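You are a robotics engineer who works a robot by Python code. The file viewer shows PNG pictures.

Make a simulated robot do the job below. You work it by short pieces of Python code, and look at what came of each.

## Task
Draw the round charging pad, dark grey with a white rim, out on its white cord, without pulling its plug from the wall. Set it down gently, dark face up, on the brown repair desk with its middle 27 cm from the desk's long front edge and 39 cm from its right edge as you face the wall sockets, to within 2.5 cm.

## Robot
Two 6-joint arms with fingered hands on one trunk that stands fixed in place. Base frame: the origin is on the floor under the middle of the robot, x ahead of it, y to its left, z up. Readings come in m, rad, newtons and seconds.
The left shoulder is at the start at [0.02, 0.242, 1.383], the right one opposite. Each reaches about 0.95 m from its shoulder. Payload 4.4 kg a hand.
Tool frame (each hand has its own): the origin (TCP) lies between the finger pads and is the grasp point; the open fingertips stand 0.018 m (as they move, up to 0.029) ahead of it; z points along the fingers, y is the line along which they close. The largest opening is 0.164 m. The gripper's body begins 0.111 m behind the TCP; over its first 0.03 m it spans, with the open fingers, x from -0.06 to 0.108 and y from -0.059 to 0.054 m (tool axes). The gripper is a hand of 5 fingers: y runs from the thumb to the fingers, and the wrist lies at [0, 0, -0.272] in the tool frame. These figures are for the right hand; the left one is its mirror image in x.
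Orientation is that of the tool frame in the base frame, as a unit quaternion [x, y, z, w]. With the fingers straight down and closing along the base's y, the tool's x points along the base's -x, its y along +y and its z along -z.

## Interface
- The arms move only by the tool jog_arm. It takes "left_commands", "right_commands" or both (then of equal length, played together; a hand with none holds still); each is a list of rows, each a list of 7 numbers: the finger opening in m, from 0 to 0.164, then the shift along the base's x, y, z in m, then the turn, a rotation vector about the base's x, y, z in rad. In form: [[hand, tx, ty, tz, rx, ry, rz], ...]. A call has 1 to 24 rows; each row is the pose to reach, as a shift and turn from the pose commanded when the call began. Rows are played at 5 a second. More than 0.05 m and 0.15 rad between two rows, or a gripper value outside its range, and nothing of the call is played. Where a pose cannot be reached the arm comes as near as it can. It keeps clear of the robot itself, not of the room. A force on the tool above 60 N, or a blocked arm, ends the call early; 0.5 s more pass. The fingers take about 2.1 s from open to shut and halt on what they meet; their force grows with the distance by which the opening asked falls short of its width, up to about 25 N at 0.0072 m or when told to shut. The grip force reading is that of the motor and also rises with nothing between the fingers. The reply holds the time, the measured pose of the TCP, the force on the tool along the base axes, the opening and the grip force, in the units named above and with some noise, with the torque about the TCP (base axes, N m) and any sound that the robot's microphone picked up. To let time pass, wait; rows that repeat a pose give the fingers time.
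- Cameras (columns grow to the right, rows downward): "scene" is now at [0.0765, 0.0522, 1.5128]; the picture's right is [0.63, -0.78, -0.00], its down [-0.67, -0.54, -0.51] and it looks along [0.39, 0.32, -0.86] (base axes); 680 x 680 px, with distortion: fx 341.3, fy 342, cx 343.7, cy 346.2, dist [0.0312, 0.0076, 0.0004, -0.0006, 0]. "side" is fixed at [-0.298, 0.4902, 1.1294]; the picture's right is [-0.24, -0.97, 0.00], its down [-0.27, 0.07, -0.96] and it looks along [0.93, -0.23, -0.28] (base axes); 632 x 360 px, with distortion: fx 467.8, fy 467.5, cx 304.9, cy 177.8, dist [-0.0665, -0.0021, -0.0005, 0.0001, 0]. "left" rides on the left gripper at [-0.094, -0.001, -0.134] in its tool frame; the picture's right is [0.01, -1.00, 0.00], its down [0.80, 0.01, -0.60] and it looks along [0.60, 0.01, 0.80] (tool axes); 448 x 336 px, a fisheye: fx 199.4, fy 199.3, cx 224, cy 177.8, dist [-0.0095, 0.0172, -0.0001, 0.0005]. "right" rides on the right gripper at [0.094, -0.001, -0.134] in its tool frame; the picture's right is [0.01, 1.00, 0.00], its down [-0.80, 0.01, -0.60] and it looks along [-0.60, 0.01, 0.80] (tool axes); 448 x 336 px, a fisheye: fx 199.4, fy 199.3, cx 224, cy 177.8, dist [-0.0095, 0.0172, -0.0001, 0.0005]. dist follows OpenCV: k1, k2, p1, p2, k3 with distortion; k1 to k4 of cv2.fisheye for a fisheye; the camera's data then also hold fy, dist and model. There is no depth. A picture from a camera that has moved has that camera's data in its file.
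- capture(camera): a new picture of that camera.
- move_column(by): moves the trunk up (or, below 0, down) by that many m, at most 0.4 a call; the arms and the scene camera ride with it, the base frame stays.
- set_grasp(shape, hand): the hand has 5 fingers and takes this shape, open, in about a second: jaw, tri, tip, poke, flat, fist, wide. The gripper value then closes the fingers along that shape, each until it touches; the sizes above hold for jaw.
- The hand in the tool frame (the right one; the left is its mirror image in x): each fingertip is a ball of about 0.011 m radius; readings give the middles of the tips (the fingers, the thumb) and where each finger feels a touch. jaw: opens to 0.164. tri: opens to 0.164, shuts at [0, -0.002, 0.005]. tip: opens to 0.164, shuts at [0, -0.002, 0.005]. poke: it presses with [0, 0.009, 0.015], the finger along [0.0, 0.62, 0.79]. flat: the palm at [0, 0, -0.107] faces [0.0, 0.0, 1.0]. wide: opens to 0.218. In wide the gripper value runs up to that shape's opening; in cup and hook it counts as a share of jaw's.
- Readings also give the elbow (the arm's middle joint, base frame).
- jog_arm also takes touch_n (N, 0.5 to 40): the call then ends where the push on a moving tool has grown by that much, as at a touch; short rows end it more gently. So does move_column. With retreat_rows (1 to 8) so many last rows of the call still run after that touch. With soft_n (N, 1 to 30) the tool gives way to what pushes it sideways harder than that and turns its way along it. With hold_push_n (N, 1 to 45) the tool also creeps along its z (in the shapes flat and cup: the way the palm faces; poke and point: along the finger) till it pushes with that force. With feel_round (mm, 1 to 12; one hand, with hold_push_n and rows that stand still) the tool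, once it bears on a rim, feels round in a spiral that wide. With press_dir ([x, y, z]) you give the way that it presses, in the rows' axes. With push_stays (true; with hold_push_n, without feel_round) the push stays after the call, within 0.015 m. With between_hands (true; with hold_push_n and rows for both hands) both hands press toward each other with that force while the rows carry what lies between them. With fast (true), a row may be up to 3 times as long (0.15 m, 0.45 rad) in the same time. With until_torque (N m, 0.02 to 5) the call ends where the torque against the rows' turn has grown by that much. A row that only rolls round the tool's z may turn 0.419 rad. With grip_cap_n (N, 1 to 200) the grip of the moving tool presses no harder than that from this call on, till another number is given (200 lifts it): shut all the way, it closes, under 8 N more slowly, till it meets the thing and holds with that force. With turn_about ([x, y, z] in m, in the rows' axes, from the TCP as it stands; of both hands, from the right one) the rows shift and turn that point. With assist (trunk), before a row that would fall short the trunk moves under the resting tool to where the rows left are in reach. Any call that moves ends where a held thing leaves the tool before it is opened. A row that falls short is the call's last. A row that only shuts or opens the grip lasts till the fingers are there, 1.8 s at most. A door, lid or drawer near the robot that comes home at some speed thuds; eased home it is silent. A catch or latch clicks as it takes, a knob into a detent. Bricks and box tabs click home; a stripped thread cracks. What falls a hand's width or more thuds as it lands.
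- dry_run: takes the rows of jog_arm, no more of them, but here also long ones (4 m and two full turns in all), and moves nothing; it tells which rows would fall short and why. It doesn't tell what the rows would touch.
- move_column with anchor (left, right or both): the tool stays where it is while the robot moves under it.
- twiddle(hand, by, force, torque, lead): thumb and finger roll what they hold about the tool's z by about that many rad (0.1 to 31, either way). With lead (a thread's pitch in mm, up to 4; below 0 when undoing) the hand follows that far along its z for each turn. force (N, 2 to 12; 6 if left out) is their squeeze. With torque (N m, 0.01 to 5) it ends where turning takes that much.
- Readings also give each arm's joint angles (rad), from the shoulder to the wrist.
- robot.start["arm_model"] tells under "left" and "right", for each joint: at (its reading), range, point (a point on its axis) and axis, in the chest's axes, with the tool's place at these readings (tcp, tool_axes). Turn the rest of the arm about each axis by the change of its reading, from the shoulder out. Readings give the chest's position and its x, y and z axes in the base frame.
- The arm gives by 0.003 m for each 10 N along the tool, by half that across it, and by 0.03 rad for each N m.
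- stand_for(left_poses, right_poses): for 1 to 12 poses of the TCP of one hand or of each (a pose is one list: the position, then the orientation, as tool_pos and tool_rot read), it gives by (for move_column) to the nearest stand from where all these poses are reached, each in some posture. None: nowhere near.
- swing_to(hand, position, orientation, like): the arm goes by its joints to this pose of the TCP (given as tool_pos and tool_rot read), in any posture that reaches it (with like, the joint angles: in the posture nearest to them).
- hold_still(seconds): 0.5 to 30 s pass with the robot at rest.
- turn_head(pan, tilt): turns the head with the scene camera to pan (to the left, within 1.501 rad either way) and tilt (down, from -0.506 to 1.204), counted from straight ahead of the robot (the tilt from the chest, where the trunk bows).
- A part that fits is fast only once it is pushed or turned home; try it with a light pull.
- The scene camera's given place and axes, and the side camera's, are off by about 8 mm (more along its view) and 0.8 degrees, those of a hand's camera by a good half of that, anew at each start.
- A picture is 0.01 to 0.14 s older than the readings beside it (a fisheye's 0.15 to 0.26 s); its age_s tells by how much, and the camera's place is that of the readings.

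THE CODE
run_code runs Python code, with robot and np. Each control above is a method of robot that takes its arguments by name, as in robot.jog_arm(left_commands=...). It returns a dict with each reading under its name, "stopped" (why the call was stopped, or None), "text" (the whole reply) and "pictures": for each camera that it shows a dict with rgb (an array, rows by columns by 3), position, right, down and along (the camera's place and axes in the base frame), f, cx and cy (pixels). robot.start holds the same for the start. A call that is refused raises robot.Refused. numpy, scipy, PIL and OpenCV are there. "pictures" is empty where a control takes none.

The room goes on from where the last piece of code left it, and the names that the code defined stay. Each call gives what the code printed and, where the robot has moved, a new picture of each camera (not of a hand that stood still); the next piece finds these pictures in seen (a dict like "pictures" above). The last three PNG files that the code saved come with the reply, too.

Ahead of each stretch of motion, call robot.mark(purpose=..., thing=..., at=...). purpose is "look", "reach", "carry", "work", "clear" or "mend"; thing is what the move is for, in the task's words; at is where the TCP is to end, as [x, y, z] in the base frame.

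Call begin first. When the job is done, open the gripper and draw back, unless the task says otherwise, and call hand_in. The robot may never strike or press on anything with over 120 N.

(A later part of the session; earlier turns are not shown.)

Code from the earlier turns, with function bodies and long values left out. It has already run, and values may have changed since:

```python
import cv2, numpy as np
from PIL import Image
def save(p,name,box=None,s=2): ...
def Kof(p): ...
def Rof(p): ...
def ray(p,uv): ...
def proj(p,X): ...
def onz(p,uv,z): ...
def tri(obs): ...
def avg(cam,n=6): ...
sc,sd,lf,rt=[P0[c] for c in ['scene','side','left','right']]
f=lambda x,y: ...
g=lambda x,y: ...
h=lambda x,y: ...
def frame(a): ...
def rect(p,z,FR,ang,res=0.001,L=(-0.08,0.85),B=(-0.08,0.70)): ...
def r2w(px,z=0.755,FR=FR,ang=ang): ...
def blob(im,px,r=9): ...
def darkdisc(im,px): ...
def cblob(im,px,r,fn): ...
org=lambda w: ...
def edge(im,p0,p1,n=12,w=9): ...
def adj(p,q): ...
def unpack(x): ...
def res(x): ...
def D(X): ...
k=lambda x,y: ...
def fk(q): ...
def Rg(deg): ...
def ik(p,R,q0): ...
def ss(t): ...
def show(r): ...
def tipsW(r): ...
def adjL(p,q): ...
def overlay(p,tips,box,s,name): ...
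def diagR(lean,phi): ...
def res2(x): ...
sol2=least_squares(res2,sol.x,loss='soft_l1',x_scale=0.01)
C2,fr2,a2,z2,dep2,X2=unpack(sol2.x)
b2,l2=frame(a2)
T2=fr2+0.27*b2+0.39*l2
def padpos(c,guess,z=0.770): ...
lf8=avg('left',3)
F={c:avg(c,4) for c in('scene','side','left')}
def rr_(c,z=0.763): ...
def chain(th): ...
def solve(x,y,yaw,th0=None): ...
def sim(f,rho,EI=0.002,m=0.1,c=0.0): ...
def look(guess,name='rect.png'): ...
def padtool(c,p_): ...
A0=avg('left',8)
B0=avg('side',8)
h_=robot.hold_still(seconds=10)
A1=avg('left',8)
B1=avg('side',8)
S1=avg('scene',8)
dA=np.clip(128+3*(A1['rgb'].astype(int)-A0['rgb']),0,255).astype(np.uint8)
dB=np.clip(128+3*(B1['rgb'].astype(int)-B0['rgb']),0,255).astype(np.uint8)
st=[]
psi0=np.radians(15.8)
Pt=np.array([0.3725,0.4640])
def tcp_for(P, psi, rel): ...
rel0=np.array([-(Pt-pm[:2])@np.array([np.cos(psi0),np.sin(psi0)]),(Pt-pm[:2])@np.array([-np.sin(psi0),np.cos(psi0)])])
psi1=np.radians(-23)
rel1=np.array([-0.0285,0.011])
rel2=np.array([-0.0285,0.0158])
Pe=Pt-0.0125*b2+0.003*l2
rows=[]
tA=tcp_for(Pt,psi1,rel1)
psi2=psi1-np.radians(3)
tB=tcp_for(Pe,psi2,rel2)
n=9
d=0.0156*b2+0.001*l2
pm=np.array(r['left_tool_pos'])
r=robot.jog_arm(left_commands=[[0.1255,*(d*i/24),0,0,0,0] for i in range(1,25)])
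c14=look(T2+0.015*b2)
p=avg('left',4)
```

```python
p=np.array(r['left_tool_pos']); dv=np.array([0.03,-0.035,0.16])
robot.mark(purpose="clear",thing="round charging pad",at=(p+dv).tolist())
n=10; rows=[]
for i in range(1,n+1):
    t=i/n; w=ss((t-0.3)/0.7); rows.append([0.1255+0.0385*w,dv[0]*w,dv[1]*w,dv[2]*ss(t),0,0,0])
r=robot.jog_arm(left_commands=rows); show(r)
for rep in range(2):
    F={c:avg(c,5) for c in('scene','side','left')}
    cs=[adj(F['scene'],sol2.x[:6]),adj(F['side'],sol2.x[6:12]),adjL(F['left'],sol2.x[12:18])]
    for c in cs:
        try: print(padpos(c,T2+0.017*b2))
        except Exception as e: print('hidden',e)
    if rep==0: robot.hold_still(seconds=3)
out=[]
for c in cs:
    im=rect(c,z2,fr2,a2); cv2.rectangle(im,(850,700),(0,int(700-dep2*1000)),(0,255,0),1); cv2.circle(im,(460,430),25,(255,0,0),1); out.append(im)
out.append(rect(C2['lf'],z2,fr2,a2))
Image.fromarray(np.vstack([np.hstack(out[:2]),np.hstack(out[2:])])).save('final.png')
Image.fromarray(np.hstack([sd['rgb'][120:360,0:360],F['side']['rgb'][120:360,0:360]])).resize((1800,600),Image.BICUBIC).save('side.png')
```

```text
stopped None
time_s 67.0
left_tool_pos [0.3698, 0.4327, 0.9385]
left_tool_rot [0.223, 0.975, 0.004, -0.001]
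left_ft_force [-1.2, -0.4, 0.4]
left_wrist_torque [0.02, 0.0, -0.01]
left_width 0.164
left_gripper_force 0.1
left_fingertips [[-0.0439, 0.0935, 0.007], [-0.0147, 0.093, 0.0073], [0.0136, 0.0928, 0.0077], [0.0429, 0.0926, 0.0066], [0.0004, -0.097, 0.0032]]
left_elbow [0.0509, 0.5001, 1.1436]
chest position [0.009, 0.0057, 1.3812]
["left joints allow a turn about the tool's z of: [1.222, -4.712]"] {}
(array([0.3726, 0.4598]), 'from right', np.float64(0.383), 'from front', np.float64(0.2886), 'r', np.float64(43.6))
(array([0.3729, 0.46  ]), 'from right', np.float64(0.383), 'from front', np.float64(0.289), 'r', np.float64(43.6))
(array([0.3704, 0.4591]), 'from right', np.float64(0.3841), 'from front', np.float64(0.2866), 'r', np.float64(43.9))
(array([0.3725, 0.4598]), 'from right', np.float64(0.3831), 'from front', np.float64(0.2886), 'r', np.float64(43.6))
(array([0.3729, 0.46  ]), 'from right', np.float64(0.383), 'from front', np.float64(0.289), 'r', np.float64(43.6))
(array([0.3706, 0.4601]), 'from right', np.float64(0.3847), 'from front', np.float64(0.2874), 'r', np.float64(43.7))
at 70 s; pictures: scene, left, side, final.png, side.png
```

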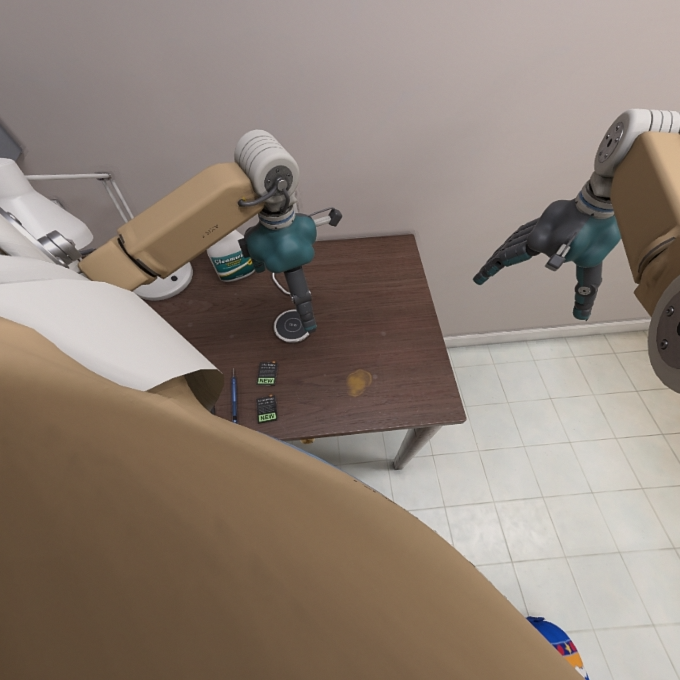

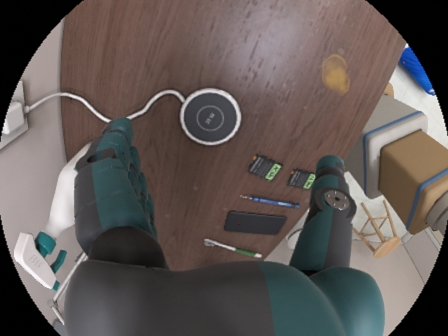

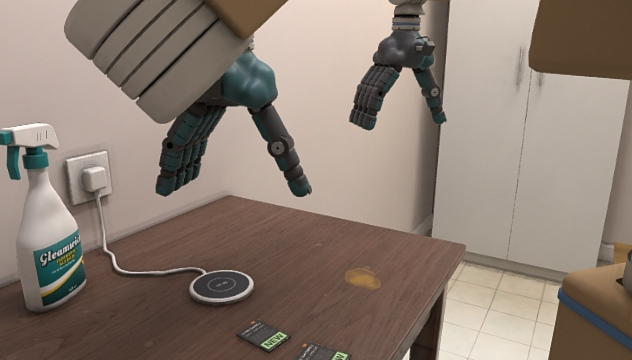

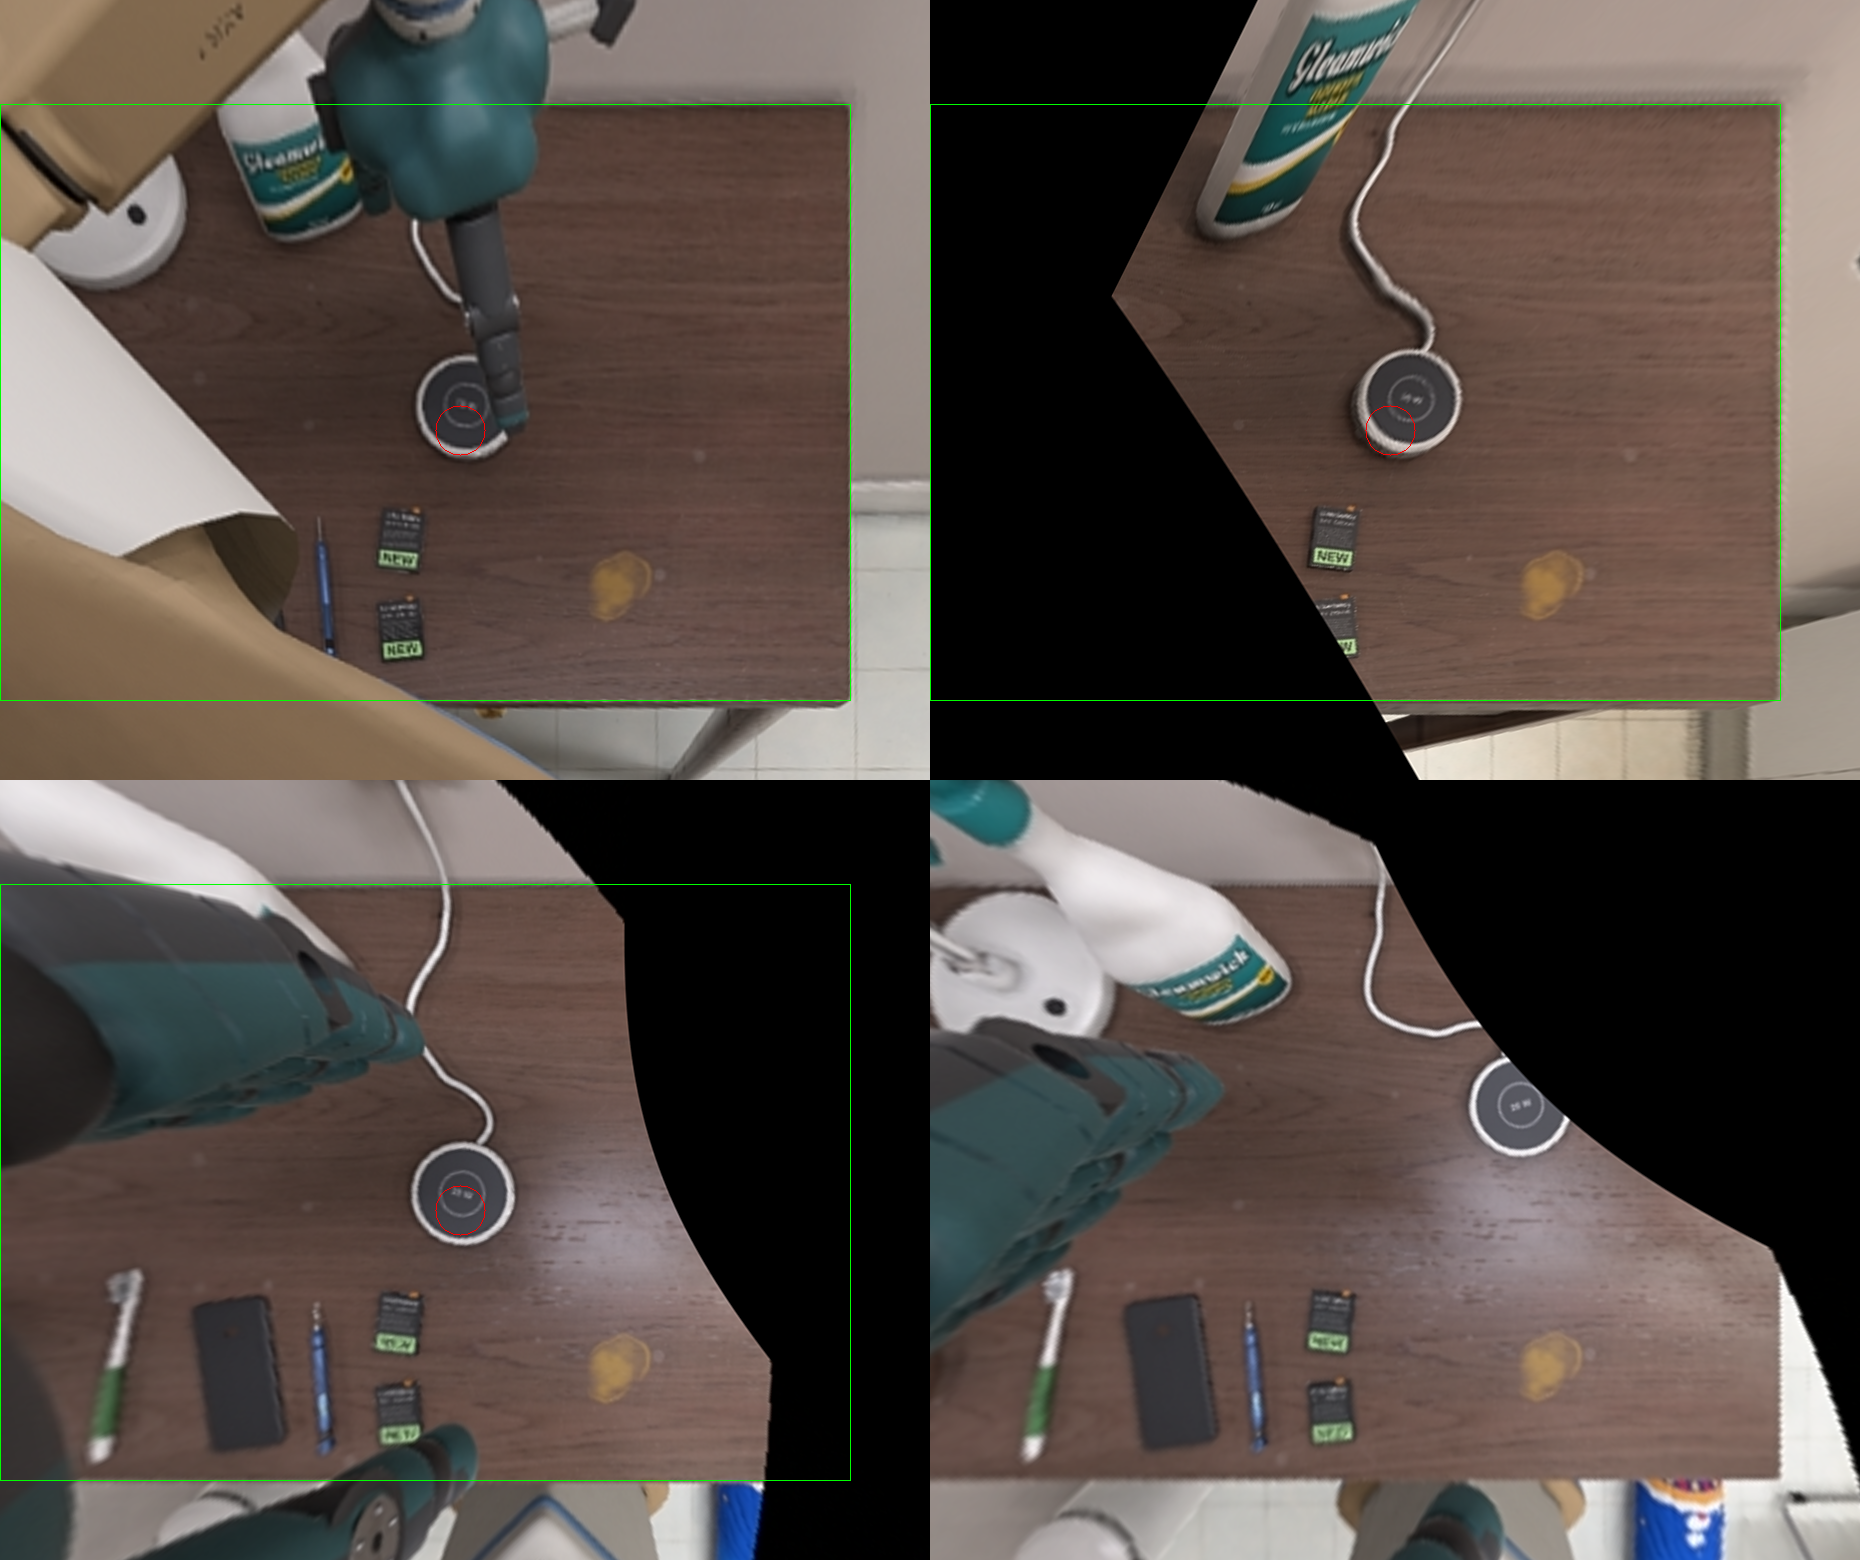

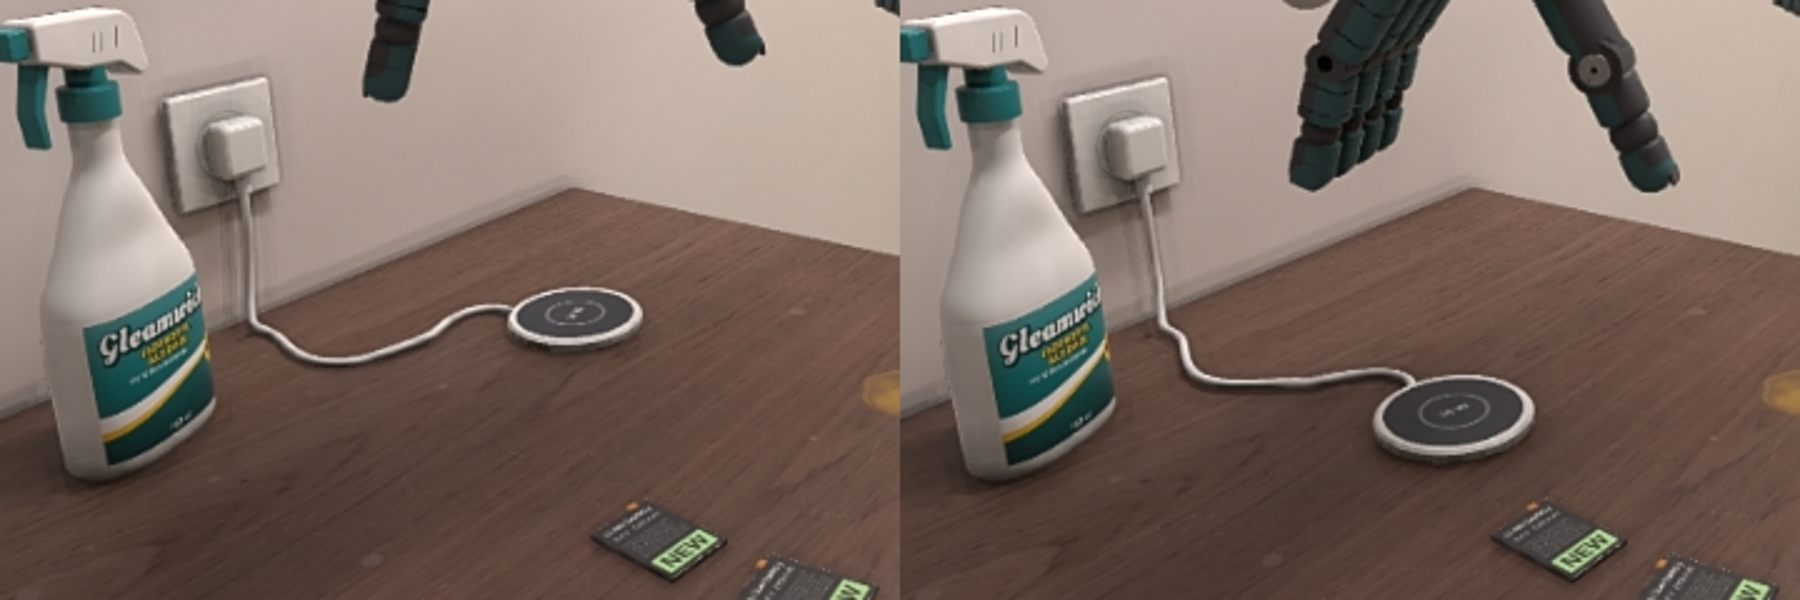

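Request:
hand_in()

```text
Handed in.
```

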